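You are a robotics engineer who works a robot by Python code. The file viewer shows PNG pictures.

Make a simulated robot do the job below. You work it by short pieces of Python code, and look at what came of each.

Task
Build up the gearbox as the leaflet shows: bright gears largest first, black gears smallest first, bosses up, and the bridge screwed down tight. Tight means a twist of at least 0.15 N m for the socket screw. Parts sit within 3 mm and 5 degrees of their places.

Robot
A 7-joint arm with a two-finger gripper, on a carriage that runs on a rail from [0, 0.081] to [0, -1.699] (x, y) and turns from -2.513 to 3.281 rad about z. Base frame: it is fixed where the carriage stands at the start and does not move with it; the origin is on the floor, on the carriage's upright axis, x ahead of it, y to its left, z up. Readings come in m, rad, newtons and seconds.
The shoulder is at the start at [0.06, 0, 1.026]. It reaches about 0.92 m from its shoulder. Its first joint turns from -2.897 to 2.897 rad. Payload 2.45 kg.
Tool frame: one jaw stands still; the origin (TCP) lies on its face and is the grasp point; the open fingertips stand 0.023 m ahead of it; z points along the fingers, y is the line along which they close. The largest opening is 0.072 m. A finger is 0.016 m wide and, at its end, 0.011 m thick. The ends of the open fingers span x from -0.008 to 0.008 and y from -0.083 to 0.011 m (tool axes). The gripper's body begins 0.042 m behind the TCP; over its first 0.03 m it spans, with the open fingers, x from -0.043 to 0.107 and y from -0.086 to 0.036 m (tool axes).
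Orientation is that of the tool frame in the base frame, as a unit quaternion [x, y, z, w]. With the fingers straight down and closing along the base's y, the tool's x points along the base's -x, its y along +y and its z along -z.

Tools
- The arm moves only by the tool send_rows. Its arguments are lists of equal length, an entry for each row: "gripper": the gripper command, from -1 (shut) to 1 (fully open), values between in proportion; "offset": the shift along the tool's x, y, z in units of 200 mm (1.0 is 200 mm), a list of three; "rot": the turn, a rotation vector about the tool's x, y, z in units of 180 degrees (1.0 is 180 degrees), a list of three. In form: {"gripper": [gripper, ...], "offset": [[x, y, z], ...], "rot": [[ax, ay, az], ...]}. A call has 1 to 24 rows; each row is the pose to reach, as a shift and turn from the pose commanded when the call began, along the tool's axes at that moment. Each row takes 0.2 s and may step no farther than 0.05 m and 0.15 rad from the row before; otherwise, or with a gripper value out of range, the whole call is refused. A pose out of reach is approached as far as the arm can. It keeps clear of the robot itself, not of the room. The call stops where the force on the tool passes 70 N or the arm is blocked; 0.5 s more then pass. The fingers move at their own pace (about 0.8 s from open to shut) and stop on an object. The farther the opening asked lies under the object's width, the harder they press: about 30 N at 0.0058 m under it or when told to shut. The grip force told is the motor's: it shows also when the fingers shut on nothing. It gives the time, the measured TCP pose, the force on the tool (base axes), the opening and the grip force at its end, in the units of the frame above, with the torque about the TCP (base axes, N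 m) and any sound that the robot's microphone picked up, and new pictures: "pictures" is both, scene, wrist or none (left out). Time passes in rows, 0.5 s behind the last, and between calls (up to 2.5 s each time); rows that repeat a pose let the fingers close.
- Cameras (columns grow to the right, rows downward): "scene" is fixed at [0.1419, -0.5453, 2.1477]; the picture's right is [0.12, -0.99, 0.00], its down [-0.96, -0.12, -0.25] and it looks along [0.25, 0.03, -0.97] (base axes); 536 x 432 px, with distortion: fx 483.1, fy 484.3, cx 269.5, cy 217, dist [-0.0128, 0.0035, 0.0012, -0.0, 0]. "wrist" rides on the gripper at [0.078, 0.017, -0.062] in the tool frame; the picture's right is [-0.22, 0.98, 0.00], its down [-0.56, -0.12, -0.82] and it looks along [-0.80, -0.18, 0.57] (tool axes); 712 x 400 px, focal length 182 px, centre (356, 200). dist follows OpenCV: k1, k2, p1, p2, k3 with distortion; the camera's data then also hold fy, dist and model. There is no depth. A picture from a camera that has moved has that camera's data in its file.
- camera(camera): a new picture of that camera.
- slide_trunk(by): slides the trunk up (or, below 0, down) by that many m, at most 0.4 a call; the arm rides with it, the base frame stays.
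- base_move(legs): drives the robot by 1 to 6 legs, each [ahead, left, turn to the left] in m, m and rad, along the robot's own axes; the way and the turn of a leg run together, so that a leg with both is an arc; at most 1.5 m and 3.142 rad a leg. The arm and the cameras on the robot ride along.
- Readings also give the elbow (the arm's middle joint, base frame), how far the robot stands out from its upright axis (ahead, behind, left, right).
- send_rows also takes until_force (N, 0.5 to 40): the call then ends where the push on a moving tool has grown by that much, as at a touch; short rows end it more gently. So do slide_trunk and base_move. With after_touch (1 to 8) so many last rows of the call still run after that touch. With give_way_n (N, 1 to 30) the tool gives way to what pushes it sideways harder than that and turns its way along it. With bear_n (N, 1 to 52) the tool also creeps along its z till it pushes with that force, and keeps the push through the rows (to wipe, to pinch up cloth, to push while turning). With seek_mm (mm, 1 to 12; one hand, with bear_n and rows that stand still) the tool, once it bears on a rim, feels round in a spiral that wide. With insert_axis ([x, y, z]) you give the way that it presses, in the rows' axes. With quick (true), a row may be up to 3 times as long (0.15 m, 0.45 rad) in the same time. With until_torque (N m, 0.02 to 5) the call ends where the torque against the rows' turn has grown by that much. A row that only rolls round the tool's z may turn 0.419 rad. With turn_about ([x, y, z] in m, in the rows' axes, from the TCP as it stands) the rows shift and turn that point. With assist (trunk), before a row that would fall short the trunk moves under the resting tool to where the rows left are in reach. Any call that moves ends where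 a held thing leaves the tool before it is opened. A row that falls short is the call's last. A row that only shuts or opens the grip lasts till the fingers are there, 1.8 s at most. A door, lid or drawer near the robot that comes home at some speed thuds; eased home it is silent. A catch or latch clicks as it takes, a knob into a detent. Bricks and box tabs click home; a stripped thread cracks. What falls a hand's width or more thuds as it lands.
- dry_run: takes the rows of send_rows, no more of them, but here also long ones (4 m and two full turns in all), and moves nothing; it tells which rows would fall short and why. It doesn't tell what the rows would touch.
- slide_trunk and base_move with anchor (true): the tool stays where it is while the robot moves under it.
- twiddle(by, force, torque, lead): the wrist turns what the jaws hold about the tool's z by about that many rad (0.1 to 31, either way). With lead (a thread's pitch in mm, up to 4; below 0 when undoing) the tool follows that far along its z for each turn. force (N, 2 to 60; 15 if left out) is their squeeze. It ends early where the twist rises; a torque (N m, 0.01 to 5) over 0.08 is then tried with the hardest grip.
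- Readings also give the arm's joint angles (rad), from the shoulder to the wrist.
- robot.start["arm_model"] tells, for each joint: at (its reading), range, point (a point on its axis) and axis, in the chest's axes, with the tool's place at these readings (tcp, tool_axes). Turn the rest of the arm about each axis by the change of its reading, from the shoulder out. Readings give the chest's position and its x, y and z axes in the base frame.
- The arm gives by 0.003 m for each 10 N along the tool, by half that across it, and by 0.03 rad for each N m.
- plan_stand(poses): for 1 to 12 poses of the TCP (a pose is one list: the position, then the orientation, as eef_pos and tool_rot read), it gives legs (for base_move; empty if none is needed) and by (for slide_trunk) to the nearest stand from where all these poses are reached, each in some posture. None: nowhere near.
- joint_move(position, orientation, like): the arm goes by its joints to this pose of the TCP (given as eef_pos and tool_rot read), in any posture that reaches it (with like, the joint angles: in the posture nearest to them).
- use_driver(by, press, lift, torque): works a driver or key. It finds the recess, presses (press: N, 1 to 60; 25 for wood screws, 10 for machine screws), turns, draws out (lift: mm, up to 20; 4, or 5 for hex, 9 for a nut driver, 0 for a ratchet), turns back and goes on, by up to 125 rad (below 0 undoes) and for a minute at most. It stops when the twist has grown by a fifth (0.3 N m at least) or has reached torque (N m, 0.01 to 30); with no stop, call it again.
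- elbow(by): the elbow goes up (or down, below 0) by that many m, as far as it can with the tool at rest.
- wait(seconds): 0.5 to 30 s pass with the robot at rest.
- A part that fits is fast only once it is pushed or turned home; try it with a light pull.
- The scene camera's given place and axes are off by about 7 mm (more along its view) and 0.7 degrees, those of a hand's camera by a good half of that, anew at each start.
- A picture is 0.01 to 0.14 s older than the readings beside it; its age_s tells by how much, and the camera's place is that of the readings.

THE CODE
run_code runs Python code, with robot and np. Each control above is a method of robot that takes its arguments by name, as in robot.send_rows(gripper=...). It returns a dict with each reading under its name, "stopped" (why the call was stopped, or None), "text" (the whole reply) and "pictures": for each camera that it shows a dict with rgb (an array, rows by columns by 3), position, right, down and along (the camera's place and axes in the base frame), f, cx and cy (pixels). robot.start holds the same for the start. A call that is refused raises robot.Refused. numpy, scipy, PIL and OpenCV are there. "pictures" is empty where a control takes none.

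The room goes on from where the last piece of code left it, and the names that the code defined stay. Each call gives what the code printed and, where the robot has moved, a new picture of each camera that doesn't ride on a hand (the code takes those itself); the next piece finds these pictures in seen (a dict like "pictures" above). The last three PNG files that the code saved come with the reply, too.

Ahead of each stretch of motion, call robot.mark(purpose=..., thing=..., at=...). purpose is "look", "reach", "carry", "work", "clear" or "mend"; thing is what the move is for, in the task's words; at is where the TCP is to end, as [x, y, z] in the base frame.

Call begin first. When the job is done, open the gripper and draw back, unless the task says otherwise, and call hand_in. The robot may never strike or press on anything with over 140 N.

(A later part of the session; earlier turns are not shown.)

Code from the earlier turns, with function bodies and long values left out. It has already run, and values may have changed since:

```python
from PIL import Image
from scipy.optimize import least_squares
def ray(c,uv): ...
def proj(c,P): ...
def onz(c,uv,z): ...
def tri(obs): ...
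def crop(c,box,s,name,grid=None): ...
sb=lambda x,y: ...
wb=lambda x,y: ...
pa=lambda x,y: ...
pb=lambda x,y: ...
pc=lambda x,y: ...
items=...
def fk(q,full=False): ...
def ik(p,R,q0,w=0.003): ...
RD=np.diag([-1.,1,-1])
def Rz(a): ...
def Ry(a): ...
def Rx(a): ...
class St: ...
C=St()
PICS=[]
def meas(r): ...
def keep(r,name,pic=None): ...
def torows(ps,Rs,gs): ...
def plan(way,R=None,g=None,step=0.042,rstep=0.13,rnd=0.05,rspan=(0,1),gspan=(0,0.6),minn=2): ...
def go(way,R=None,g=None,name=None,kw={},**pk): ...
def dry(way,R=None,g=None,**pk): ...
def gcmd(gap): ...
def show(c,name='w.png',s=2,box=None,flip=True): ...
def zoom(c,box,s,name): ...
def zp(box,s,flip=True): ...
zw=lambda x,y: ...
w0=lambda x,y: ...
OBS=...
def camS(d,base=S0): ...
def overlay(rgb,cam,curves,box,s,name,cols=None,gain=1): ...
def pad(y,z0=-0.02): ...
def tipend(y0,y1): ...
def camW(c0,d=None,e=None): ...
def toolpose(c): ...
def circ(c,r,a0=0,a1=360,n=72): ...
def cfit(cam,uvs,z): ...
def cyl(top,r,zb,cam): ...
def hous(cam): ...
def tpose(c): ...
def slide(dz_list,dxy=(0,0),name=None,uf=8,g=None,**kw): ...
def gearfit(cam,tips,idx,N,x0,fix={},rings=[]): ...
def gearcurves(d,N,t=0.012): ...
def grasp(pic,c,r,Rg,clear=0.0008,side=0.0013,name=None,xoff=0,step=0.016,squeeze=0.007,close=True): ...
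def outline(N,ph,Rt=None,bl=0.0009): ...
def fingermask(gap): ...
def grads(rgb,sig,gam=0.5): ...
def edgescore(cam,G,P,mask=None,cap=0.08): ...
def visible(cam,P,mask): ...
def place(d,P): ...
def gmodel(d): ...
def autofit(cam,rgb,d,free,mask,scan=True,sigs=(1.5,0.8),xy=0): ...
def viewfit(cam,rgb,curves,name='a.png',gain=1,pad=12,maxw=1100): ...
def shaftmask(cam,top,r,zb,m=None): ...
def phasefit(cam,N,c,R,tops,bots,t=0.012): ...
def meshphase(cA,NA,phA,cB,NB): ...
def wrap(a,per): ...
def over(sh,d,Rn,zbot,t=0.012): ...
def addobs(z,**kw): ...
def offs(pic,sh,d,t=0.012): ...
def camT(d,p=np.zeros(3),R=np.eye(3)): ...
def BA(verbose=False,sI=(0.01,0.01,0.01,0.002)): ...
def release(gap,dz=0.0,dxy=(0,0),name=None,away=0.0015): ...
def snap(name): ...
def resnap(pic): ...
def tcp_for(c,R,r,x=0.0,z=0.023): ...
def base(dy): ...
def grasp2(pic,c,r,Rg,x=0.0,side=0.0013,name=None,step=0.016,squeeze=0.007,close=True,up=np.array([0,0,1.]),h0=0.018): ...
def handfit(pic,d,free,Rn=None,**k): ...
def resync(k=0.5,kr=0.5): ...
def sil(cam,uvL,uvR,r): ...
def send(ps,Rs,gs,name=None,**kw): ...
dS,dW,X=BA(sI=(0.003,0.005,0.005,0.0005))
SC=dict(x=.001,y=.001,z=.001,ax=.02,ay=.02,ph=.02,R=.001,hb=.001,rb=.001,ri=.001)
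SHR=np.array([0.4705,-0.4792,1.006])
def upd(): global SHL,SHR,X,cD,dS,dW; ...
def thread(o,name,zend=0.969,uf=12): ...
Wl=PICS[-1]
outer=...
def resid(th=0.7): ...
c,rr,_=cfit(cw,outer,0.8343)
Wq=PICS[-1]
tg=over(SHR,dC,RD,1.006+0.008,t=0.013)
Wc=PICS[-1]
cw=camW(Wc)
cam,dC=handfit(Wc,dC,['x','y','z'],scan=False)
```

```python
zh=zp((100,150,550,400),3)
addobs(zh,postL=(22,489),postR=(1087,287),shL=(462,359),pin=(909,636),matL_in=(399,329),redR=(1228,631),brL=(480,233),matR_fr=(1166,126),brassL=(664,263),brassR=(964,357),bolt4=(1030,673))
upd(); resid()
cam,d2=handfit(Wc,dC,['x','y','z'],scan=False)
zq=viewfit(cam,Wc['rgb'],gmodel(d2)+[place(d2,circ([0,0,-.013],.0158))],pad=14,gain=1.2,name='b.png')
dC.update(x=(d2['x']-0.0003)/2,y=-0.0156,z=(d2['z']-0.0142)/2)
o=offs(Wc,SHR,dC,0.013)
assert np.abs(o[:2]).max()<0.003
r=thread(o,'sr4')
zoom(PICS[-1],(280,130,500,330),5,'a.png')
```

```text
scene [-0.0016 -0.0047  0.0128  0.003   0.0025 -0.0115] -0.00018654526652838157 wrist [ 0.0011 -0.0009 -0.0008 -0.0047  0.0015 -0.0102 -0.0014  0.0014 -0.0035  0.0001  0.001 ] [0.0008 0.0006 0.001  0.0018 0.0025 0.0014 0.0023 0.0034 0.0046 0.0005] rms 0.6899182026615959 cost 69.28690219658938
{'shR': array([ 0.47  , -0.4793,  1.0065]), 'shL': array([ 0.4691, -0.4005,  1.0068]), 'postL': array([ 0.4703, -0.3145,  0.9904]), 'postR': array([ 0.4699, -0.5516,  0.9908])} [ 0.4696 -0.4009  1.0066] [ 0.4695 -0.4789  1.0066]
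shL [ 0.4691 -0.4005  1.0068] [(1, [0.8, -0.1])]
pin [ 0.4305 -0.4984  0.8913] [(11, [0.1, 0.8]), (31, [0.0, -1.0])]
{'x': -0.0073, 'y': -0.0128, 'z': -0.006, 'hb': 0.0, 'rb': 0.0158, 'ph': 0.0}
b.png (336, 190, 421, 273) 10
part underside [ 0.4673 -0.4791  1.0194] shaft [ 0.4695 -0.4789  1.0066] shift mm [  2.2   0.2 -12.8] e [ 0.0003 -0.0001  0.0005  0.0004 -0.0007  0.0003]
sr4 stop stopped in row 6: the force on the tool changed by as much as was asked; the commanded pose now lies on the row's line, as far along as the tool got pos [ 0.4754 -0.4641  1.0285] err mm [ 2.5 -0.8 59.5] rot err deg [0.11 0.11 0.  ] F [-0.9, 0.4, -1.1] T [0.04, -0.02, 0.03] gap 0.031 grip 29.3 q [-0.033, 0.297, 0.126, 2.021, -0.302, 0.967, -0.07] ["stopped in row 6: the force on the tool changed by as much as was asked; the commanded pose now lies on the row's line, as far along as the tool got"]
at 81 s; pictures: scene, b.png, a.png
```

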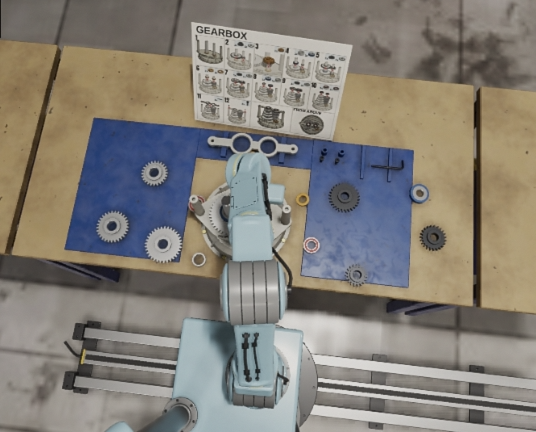

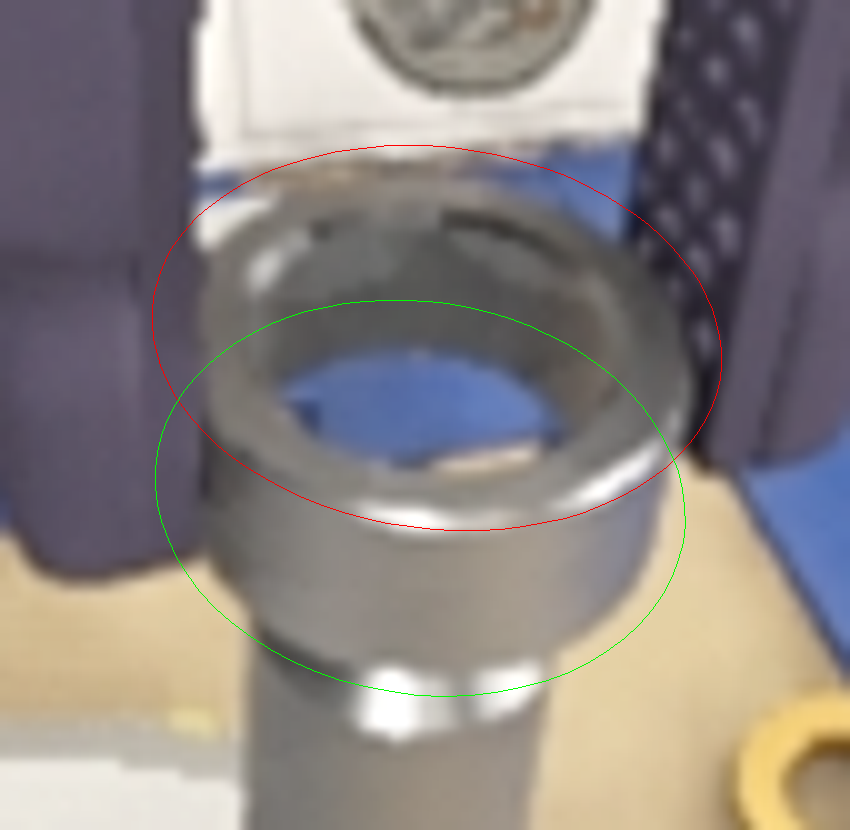

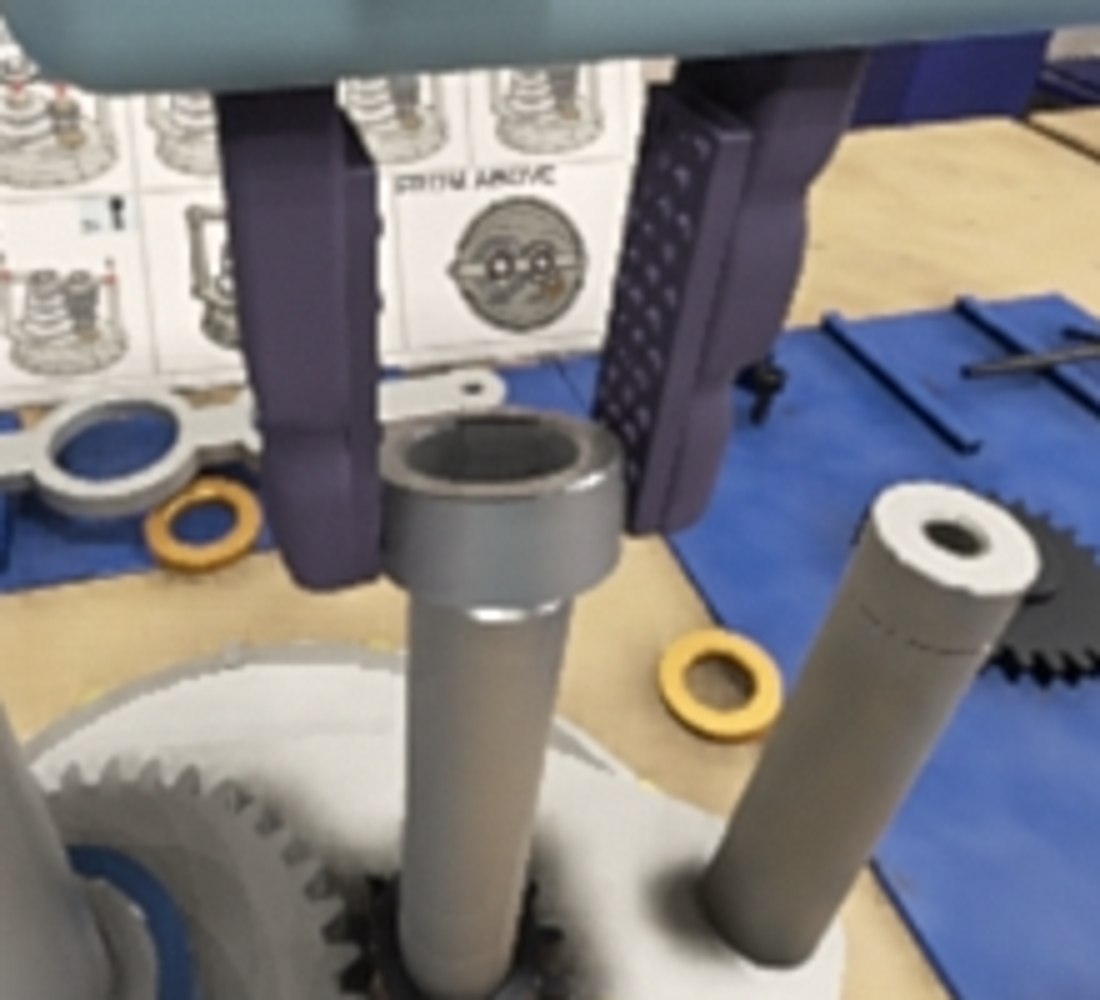

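```python
Wc=PICS[-1]
def avg(pic,n=4):
    pic['rgb']=np.mean([pic['rgb'].astype(float)]+[robot.camera(camera='wrist')['pictures']['wrist']['rgb'].astype(float) for _ in range(n)],0).round().astype(np.uint8)
resnap(Wc); avg(Wc)
addobs(zp((280,130,500,330),5),postR=(954,537),brassR=(719,684),brassL=(203,523),matR_fr=(1058,293))
overlay(Wc['rgb'],camW(Wc),[],(345,200,420,265),16,'a.png',gain=1.2)
show(Wc)
```

```text
at 81 s; pictures: a.png, w.png
```

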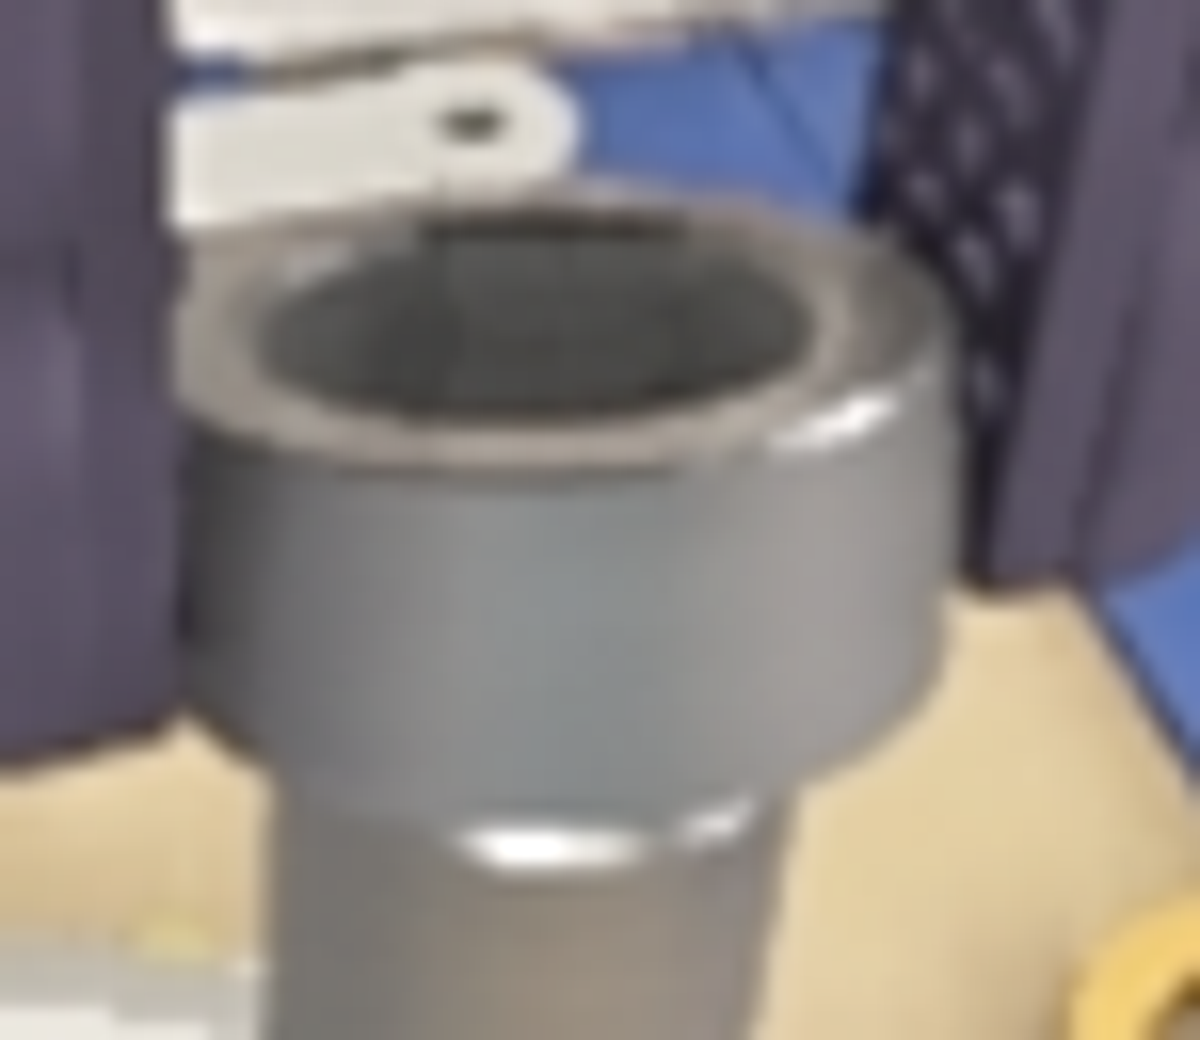

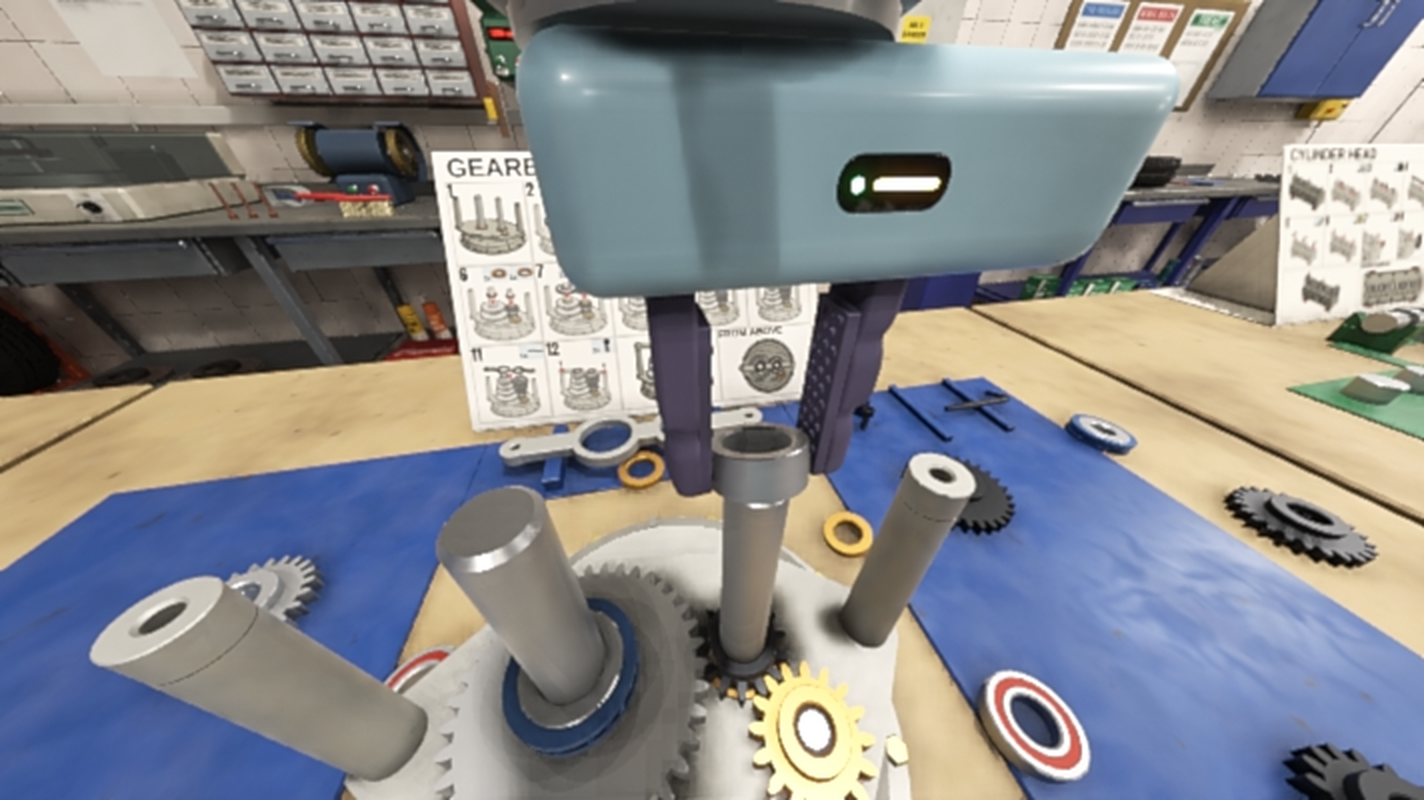

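```python
def ringfit(cam,groups,d,free,prior={}):
    """groups: (radius or key, height or key, points)"""
    def un(v): return {**d,**dict(zip(free,v))}
    val=lambda dd,k: dd[k] if isinstance(k,str) else k
    def f(v):
        dd=un(v); r=[]
        for rk,hk,uv in groups:
            cv=proj(cam,place(dd,circ([0,0,val(dd,hk)],val(dd,rk),n=361))); uv=np.array(uv)
            D=uv[:,None]-cv[None,:-1]; j=np.linalg.norm(D,axis=2).argmin(1); t=cv[j+1]-cv[(j-1)%360]; t/=np.linalg.norm(t,axis=1,keepdims=True); e=uv-cv[j]
            r+=list((e[:,0]*t[:,1]-e[:,1]*t[:,0])/0.3)
        return np.r_[r,[(dd[k]-m)/s for k,(m,s) in prior.items()]]
    s=least_squares(f,[d[k] for k in free],x_scale=[SC.get(k,.001) for k in free],loss='soft_l1',diff_step=None); dd=un(s.x)
    sd=np.sqrt(np.diag(np.linalg.inv(s.jac.T@s.jac)))
    print({k:round(float(v),4) for k,v in dd.items()},'sd',sd,'rms px',round(0.3*np.sqrt(np.mean(s.fun**2)),2)); return dd
addobs(zw,shL=(492,523),postL=(160,617),pin=(814,729),redR=(1033,722))
OBS['brR']=[('S',items['brR'][0])]; zt_=zp((345,200,420,265),16); addobs(zt_,brR=(472,123))
upd(); resid()
cam=camT(dW,np.zeros(3),Wc['cR'])
T=[zt_(*p) for p in [(200,245),(300,212),(450,190),(600,186),(740,200),(860,235),(935,290),(935,360),(840,420),(700,462),(540,478),(380,468),(250,440),(185,400)]]
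Bo=[zt_(*p) for p in [(200,725),(270,778),(460,828),(560,836),(660,828),(800,785),(880,735),(935,670)]]
I=[zt_(*p) for p in [(255,345),(300,392),(420,420),(560,422),(700,395),(790,360),(818,322)]]
dR=ringfit(cam,[(0.0152,0,T),(0.0152,'h',Bo),('ri',0,I)],dict(x=0,y=-.0156,z=-.014,ax=0,ay=.3,h=-.013,ri=.0115),['x','y','z','ax','ay','h','ri'],dict(y=(-0.0159,0.0003)))
zq0=zp((333,186,425,277),9)
T0=[zq0(*p) for p in [(215,265),(290,212),(400,194),(510,210),(585,255),(650,370),(610,460),(530,503),(430,514),(330,495),(240,440)]]
B0=[zq0(*p) for p in [(240,585),(330,635),(430,650),(530,630),(600,575)]]
d0=ringfit(camT(dW,np.zeros(3),RD),[(0.0152,0,T0),(0.0152,'h',B0)],dict(x=0,y=-.0156,z=-.014,ax=0,ay=0,h=-.013),['x','y','z','h'],dict(y=(-0.0159,0.0003)))
p,R=tpose(Wc); print(p,C.p,SHR-p, place(dR,np.array([[0,0,dR['h']],[-.0115,0,dR['h']],[.0115,0,dR['h']]])))
```

```text
scene [-0.0016 -0.0047  0.0125  0.0031  0.0026 -0.0116] -0.00019133958453182616 wrist [ 0.0012 -0.0009 -0.0009 -0.0045  0.0014 -0.0101 -0.0013  0.0007 -0.0032  0.0001  0.001 ] [0.0008 0.0006 0.001  0.0018 0.0024 0.0014 0.0023 0.0033 0.0045 0.0005] rms 0.7153818362094228 cost 78.70264249053363
{'shR': array([ 0.47  , -0.4793,  1.0065]), 'shL': array([ 0.4687, -0.4007,  1.0072]), 'postL': array([ 0.47  , -0.3146,  0.9907]), 'postR': array([ 0.4698, -0.5515,  0.9908])} [ 0.4694 -0.401   1.0068] [ 0.4693 -0.479   1.0068]
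redR [ 0.4173 -0.6316  0.8342] [(32, [-0.8, -0.0])]
shL [ 0.4687 -0.4007  1.0072] [(32, [1.0, -0.1])]
pin [ 0.4303 -0.4983  0.8913] [(31, [-0.0, -1.1])]
{'x': 0.0007, 'y': -0.0152, 'z': -0.0119, 'ax': 0.0085, 'ay': 0.3568, 'h': -0.0135, 'ri': 0.0109} sd [0.0007 0.0003 0.0007 0.0083 0.0066 0.0002 0.0001] rms px 0.29
{'x': -0.0038, 'y': -0.0143, 'z': -0.0109, 'ax': 0.0, 'ay': 0.0, 'h': -0.0128} sd [0.0004 0.0002 0.0004 0.0003] rms px 0.43
[ 0.4747 -0.4635  1.0294] [ 0.4729 -0.4633  1.0285] [-0.0054 -0.0155 -0.0226] [[-0.004  -0.0151 -0.0245]
 [-0.0148 -0.0151 -0.0205]
 [ 0.0068 -0.0151 -0.0285]]
at 81 s; pictures: none, as the robot has not moved
```

```python
robot.mark(purpose='mend',thing='steel spacer for the input shaft',at=[0.4645,-0.4634,1.033])
vb=np.array([-0.0042,-0.0156,-0.0245]); dRy=Ry(-20.0); bias=C.p-tpose(Wc)[0]
b0=C.p+vb; b1=np.array([SHR[0],SHR[1],1.0068+0.004])+bias*0.6
ps=[];Rs=[]
for u,zz in[(0.1,0.55),(0.4,0.85),(0.75,1),(1,1)]:
    Ru=Ry(-20.0*u); b=b0+(b1-b0)*[u,u,zz]; ps.append(b-Ru@vb); Rs.append(Ru@C.R)
r=send(ps,Rs,[C.g]*4,name='sr5')
Wc=PICS[-1]; cw=camW(Wc); avg(Wc,2)
overlay(Wc['rgb'],cw,hous(cw),(100,150,550,400),3,'a.png')
zoom(Wc,(345,200,420,275),14,'b.png')
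```

```text
sr5 stop None pos [ 0.464  -0.4641  1.0352] err mm [ 0.2 -0.8  0.5] rot err deg [0.23 0.08 0.04] F [-0.7, -0.2, -0.7] T [0.01, -0.01, 0.01] gap 0.031 grip 29.2 q [-0.093, 0.155, 0.08, 2.25, -0.297, 0.457, 0.213] []
at 82 s; pictures: scene, a.png, b.png
```

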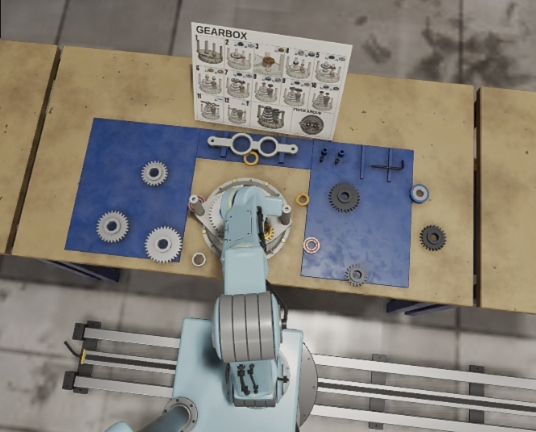

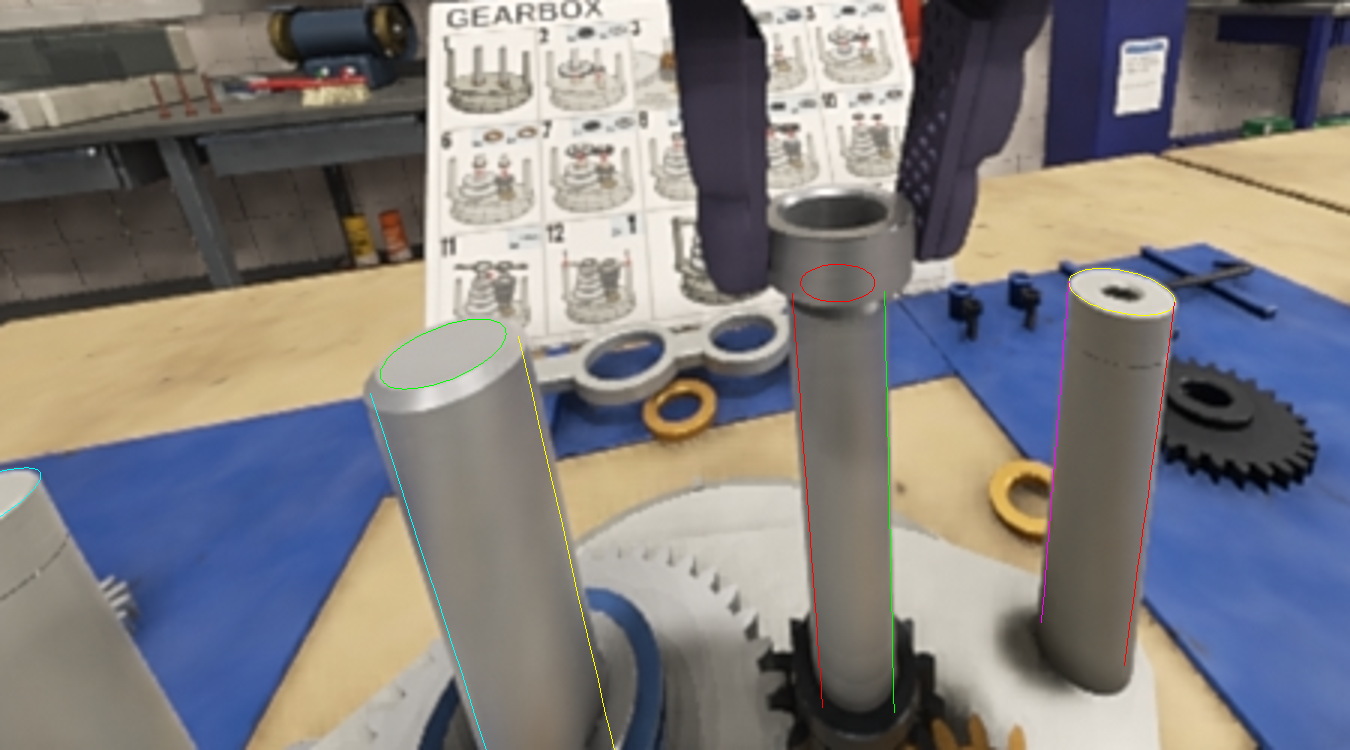

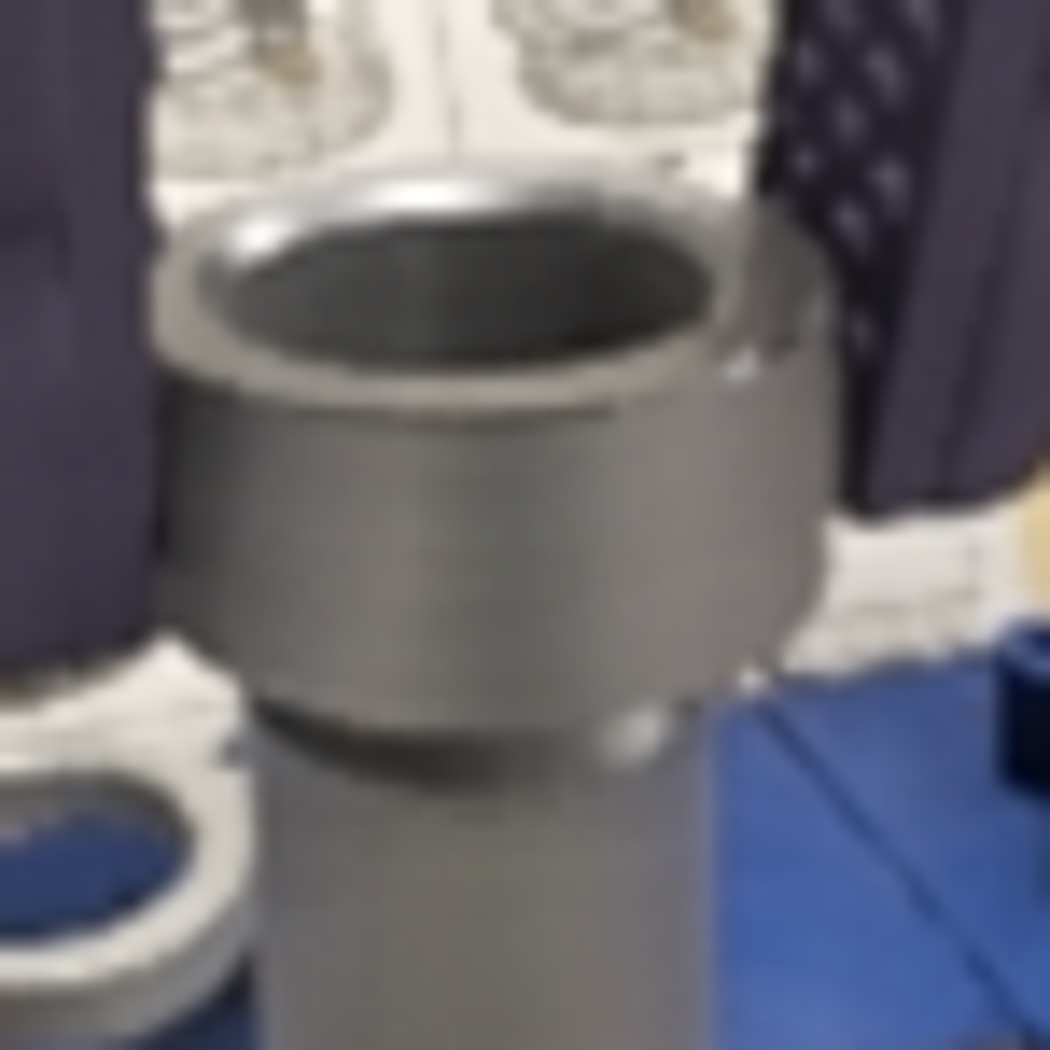

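```python
addobs(zh,postR=(1121,292),shL=(446,352),brassL=(680,407),matL_in=(387,497),matR_fr=(1204,243),K4=(1207,393))
upd(); resid()
p,R=tpose(Wc); bc=p+dRy@vb; o=SHR-bc; print(bc,o)
o=np.clip(o,-0.005,0.005)
assert np.abs(o[:2]).max()<0.002
r=slide([0.0015,0.003,0.0045,0.006,0.0075,0.009,0.011,0.014,0.018,0.024,0.034,0.044,0.052,0.056],dxy=o[:2]*0.6,name='sr6',uf=8)
show(PICS[-1])
```

```text
scene [-0.0018 -0.0045  0.0114  0.0028  0.002  -0.0118] -0.00018970311989367745 wrist [ 0.0009 -0.001  -0.0006 -0.0043  0.0012 -0.0099 -0.0004  0.0009 -0.0028  0.0001  0.0009] [0.0007 0.0005 0.0009 0.0017 0.0024 0.0014 0.0021 0.0033 0.0043 0.0005] rms 0.7425948698532061 cost 85.19967380060784
{'shR': array([ 0.4702, -0.4794,  1.0062]), 'shL': array([ 0.4686, -0.4012,  1.0073]), 'postL': array([ 0.4702, -0.3149,  0.9905]), 'postR': array([ 0.4701, -0.5516,  0.9905])} [ 0.4694 -0.4013  1.0067] [ 0.4694 -0.4793  1.0067]
matL_in [ 0.6435 -0.2701  0.8235] [(33, [1.3, 0.4])]
redR [ 0.4177 -0.6318  0.8339] [(32, [-0.8, -0.0])]
K4 [ 0.5687 -0.713   0.8442] [(5, [-0.5, -0.9])]
shL [ 0.4686 -0.4012  1.0073] [(32, [1.0, -0.1])]
pin [ 0.4306 -0.4986  0.8911] [(31, [-0.0, -1.1])]
[ 0.4685 -0.4794  1.011 ] [ 0.0009  0.0001 -0.0042]
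sr6 stop stopped in row 8: the force on the tool changed by as much as was asked; the commanded pose now lies on the row's line, as far along as the tool got pos [ 0.464  -0.4628  1.0288] err mm [-0.3  0.4 50.1] rot err deg [0.11 0.08 0.02] F [-1.0, 0.0, 0.3] T [0.0, 0.03, -0.04] gap 0.031 grip 29.6 q [-0.098, 0.169, 0.075, 2.257, -0.302, 0.436, 0.23] ["stopped in row 8: the force on the tool changed by as much as was asked; the commanded pose now lies on the row's line, as far along as the tool got"]
at 84 s; pictures: scene, w.png
```

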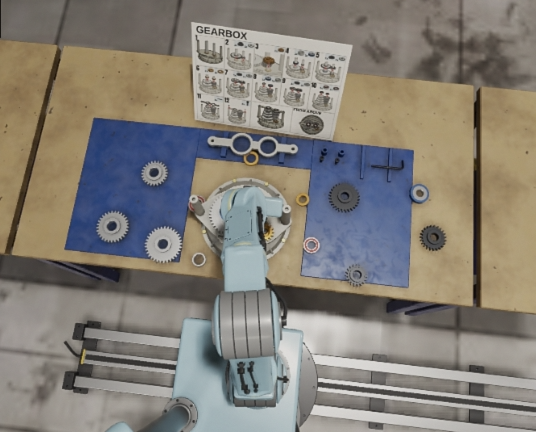

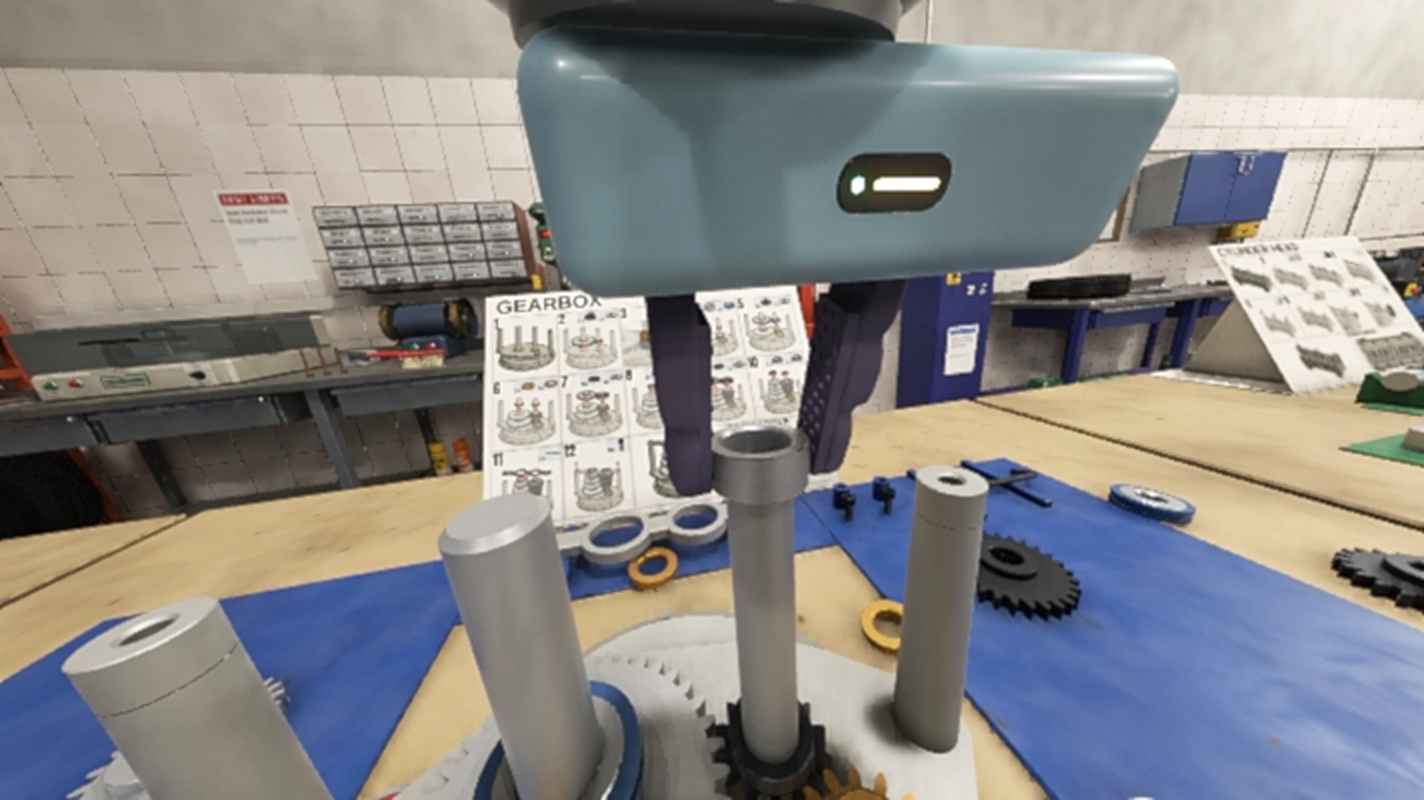

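```python
Wd=PICS[-1]; avg(Wd,2)
a=Wc['rgb'][::-1,::-1][200:275,345:420]; b=Wd['rgb'][::-1,::-1][200:275,345:420]
Image.fromarray(np.concatenate([a,b],1)).resize((1500,750),Image.BICUBIC).save('a.png')
addobs(zw,postR=(953,480),shL=(496,517),postL=(149,631),brassL=(652,567),K4=(1005,555))
upd(); p,R=tpose(Wd); print(p,C.p,SHR-(p+dRy@vb))
```

```text
scene [-0.002  -0.0044  0.0109  0.0026  0.0016 -0.0118] -0.00018851274399265196 wrist [ 0.0008 -0.0011 -0.0004 -0.004   0.001  -0.0099 -0.0001  0.0007 -0.0023  0.0001  0.0008] [0.0007 0.0005 0.0008 0.0017 0.0023 0.0013 0.0021 0.0032 0.0041 0.0005] rms 0.7446824760421563 cost 89.28075612843918
{'shR': array([ 0.4703, -0.4796,  1.0059]), 'shL': array([ 0.469 , -0.4012,  1.0067]), 'postL': array([ 0.4704, -0.3152,  0.9902]), 'postR': array([ 0.4702, -0.5518,  0.9903])} [ 0.4697 -0.4014  1.0063] [ 0.4696 -0.4794  1.0063]
[ 0.4646 -0.4626  1.0292] [ 0.4643 -0.4632  1.0288] [ 0.0007 -0.0012  0.0016]
at 84 s; pictures: a.png
```

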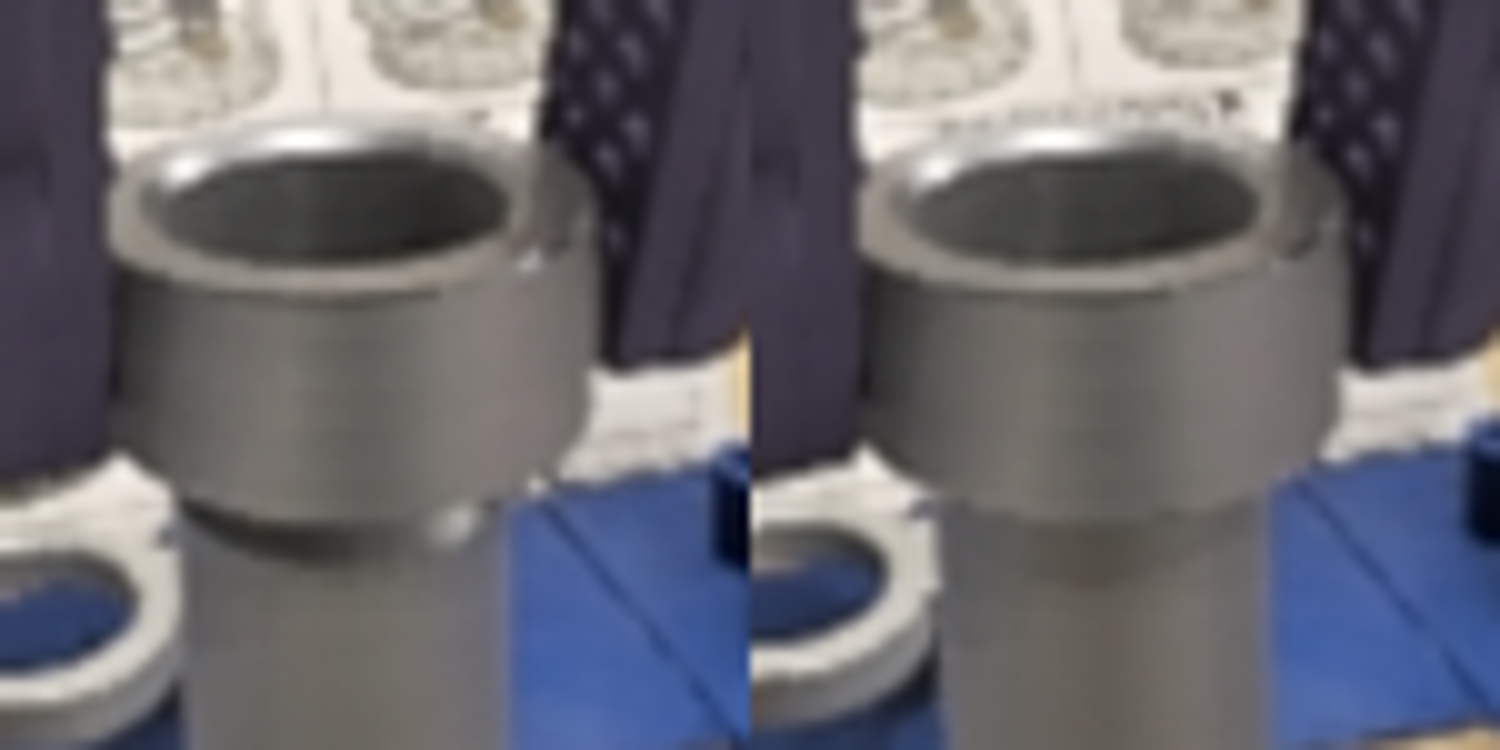

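```python
r=slide([0.0,0.001,0.0025,0.004,0.006,0.009,0.013,0.019,0.028,0.038,0.046,0.051],dxy=(0.0002,-0.0011),name='sr7',uf=12)
show(PICS[-1])
```

```text
sr7 stop stopped in row 6: the force on the tool changed by as much as was asked; the commanded pose now lies on the row's line, as far along as the tool got pos [ 0.4655 -0.4632  1.0291] err mm [ 1.   1.1 51.3] rot err deg [ 0.23 -0.04  0.04] F [0.3, 1.6, 0.3] T [0.03, -0.01, 0.01] gap 0.031 grip 29.5 q [-0.094, 0.169, 0.077, 2.255, -0.297, 0.435, 0.223] ["stopped in row 6: the force on the tool changed by as much as was asked; the commanded pose now lies on the row's line, as far along as the tool got"]
at 86 s; pictures: scene, w.png
```

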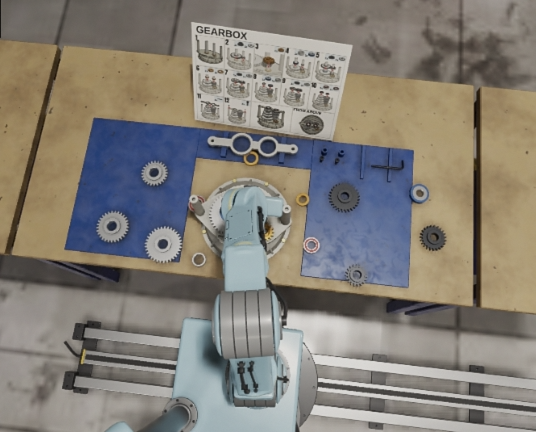

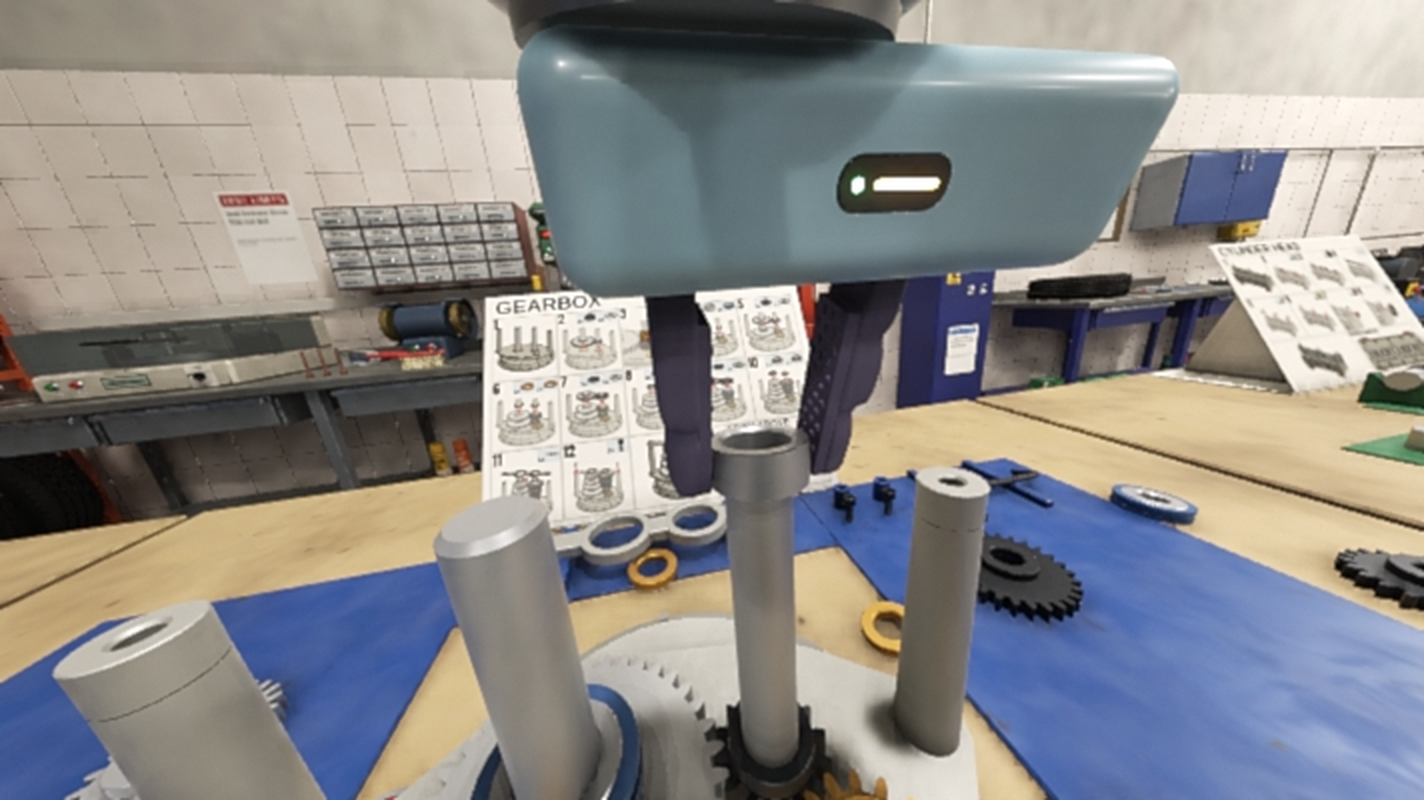

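```python
We=PICS[-1]; avg(We,3)
addobs(zw,postR=(954,482),shL=(492,520),postL=(140,636),brassL=(653,568),K4=(1008,556))
upd(); p,R=tpose(We); print(p,C.p,SHR-(p+dRy@vb),SHR-p)
overlay(We['rgb'],camW(We),[],(345,200,420,265),16,'a.png',gain=1.2)
```

```text
scene [-0.0022 -0.0043  0.0106  0.0025  0.0014 -0.0119] -0.00019062353677645478 wrist [ 0.0007 -0.0012 -0.0002 -0.0039  0.0006 -0.0099  0.      0.0007 -0.0018  0.0001  0.0008] [0.0007 0.0005 0.0008 0.0017 0.0022 0.0013 0.002  0.0032 0.004  0.0005] rms 0.7370574724118334 cost 90.80662229429069
{'shR': array([ 0.4704, -0.4797,  1.0058]), 'shL': array([ 0.4691, -0.4013,  1.0066]), 'postL': array([ 0.4704, -0.3153,  0.9901]), 'postR': array([ 0.4703, -0.5518,  0.9901])} [ 0.4698 -0.4015  1.0062] [ 0.4697 -0.4795  1.0062]
[ 0.4657 -0.4633  1.0292] [ 0.4644 -0.4634  1.0288] [-0.0004 -0.0006  0.0015] [ 0.004  -0.0162 -0.023 ]
at 86 s; pictures: a.png
```

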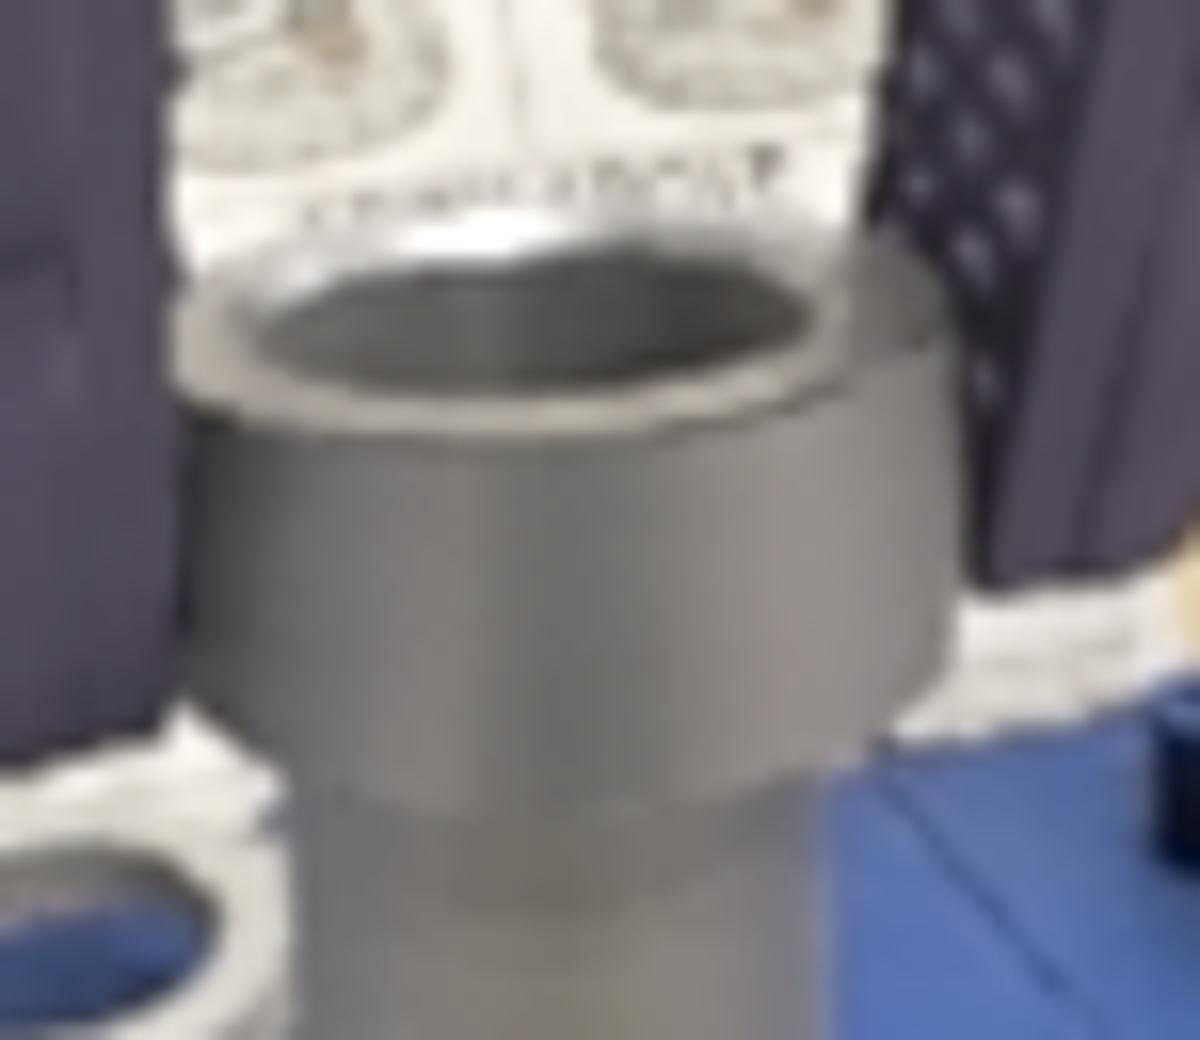

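```python
cam=camT(dW,np.zeros(3),We['cR'])
T=[zt_(*p) for p in [(190,300),(300,236),(450,205),(600,195),(740,200),(860,222),(935,275),(940,330),(840,388),(700,425),(540,445),(380,440),(250,420),(180,385)]]
Bo=[zt_(*p) for p in [(200,712),(270,762),(420,808),(560,818),(680,806),(830,762),(890,722),(945,660)]]
I=[zt_(*p) for p in [(255,338),(300,370),(420,392),(560,393),(700,368),(790,340),(815,315)]]
dR=ringfit(cam,[('r',0,T),('r','h',Bo),('ri',0,I)],dict(x=0.005,y=-.0156,z=-.012,ax=0,ay=.1,h=-.013,ri=.0115,r=.0155),['x','y','z','ax','ay','h','ri','r'],dict(y=(-0.0160,0.0001)))
vb2=place(dR,np.array([[0,0,dR['h']]]))[0]; print(vb2,SHR-p-vb2)
tl=np.degrees(dR['ay'])
```

```text
{'x': 0.006, 'y': -0.016, 'z': -0.0114, 'ax': -0.0105, 'ay': 0.0762, 'h': -0.0136, 'ri': 0.0108, 'r': 0.0152} sd [0.0005 0.0001 0.0002 0.0072 0.0061 0.0001 0.0002 0.0002] rms px 0.28
[ 0.005  -0.0161 -0.0249] [-0.001 -0.     0.002]
at 86 s; pictures: none, as the robot has not moved
```

```python
Ru=Ry(-tl); b0=C.p+vb2; R1=Ru@C.R
ps=[b0+[-0.0007,0.0003,0.0008]-Ry(-tl/2)@vb2]+[b0+[-0.0014,0.0004,-d]-Ru@vb2 for d in(-0.0008,0.0005,0.002,0.0035,0.005,0.008,0.012,0.018,0.027,0.037,0.045,0.049)]
r=send(ps,[Ry(-tl/2)@C.R]+[R1]*12,[C.g]*13,name='sr8',until_force=9)
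show(PICS[-1])
```

```text
sr8 stop None pos [ 0.4627 -0.4627  0.9785] err mm [ 1.6  0.3 -0.8] rot err deg [ 0.18 -0.23  0.27] F [3.1, 5.9, 1.0] T [0.08, -0.07, 0.09] gap 0.031 grip 29.8 q [-0.283, 0.26, -0.126, 2.375, -0.438, 0.106, 0.548] []
at 89 s; pictures: scene, w.png
```

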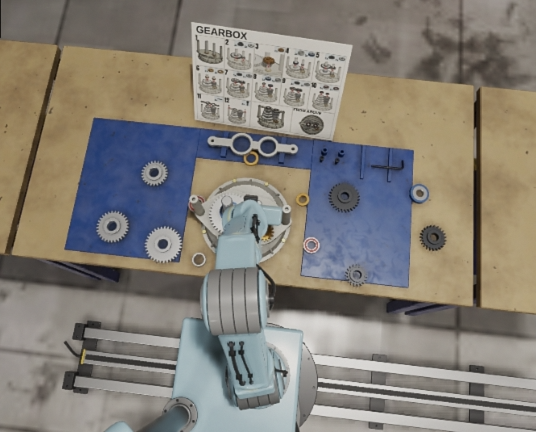

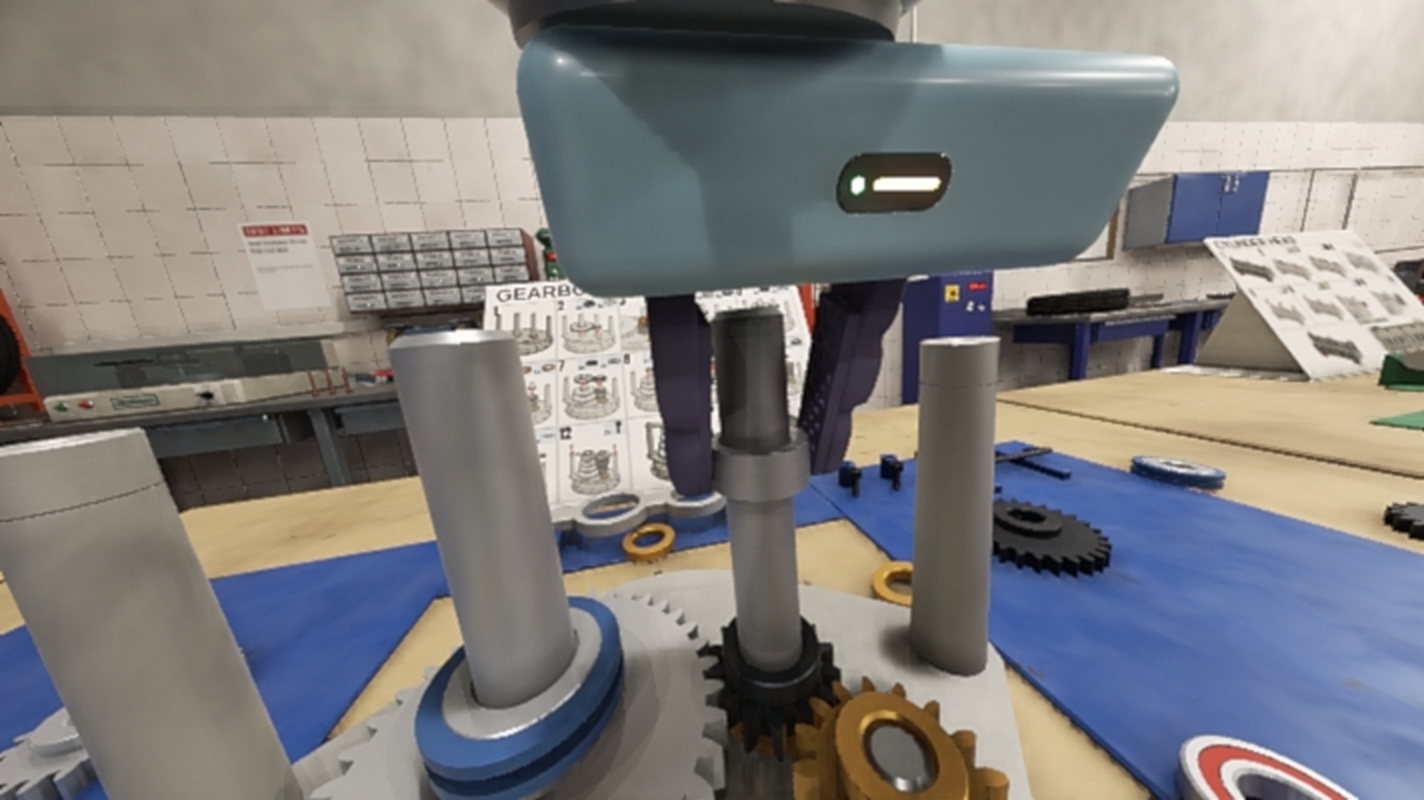

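```python
robot.mark(purpose='clear',thing='steel spacer for the input shaft',at=[0.44,-0.46,1.05])
r=release(0.042,dz=0.009,dxy=(0.0005,0.0009),name='sr9',away=0.002)
Wr=PICS[-1]; cw=camW(Wr)
zq=viewfit(cw,Wr['rgb'],[circ(SHR*[1,1,0]+[0,0,.905],.0155),circ(SHR*[1,1,0]+[0,0,.892],.0155,90,270)],name='b.png',pad=45)
```

```text
sr9 stop None pos [ 0.4636 -0.463   0.9685] err mm [ 2.  -2.9 -1.8] rot err deg [0.09 0.24 0.14] F [-0.7, 0.8, 1.2] T [0.0, -0.02, 0.01] gap 0.0418 grip 0.0 q [-0.298, 0.284, -0.143, 2.379, -0.436, 0.084, 0.56] []
[]
b.png (317, 233, 454, 374) 6
at 90 s; pictures: scene, b.png
```

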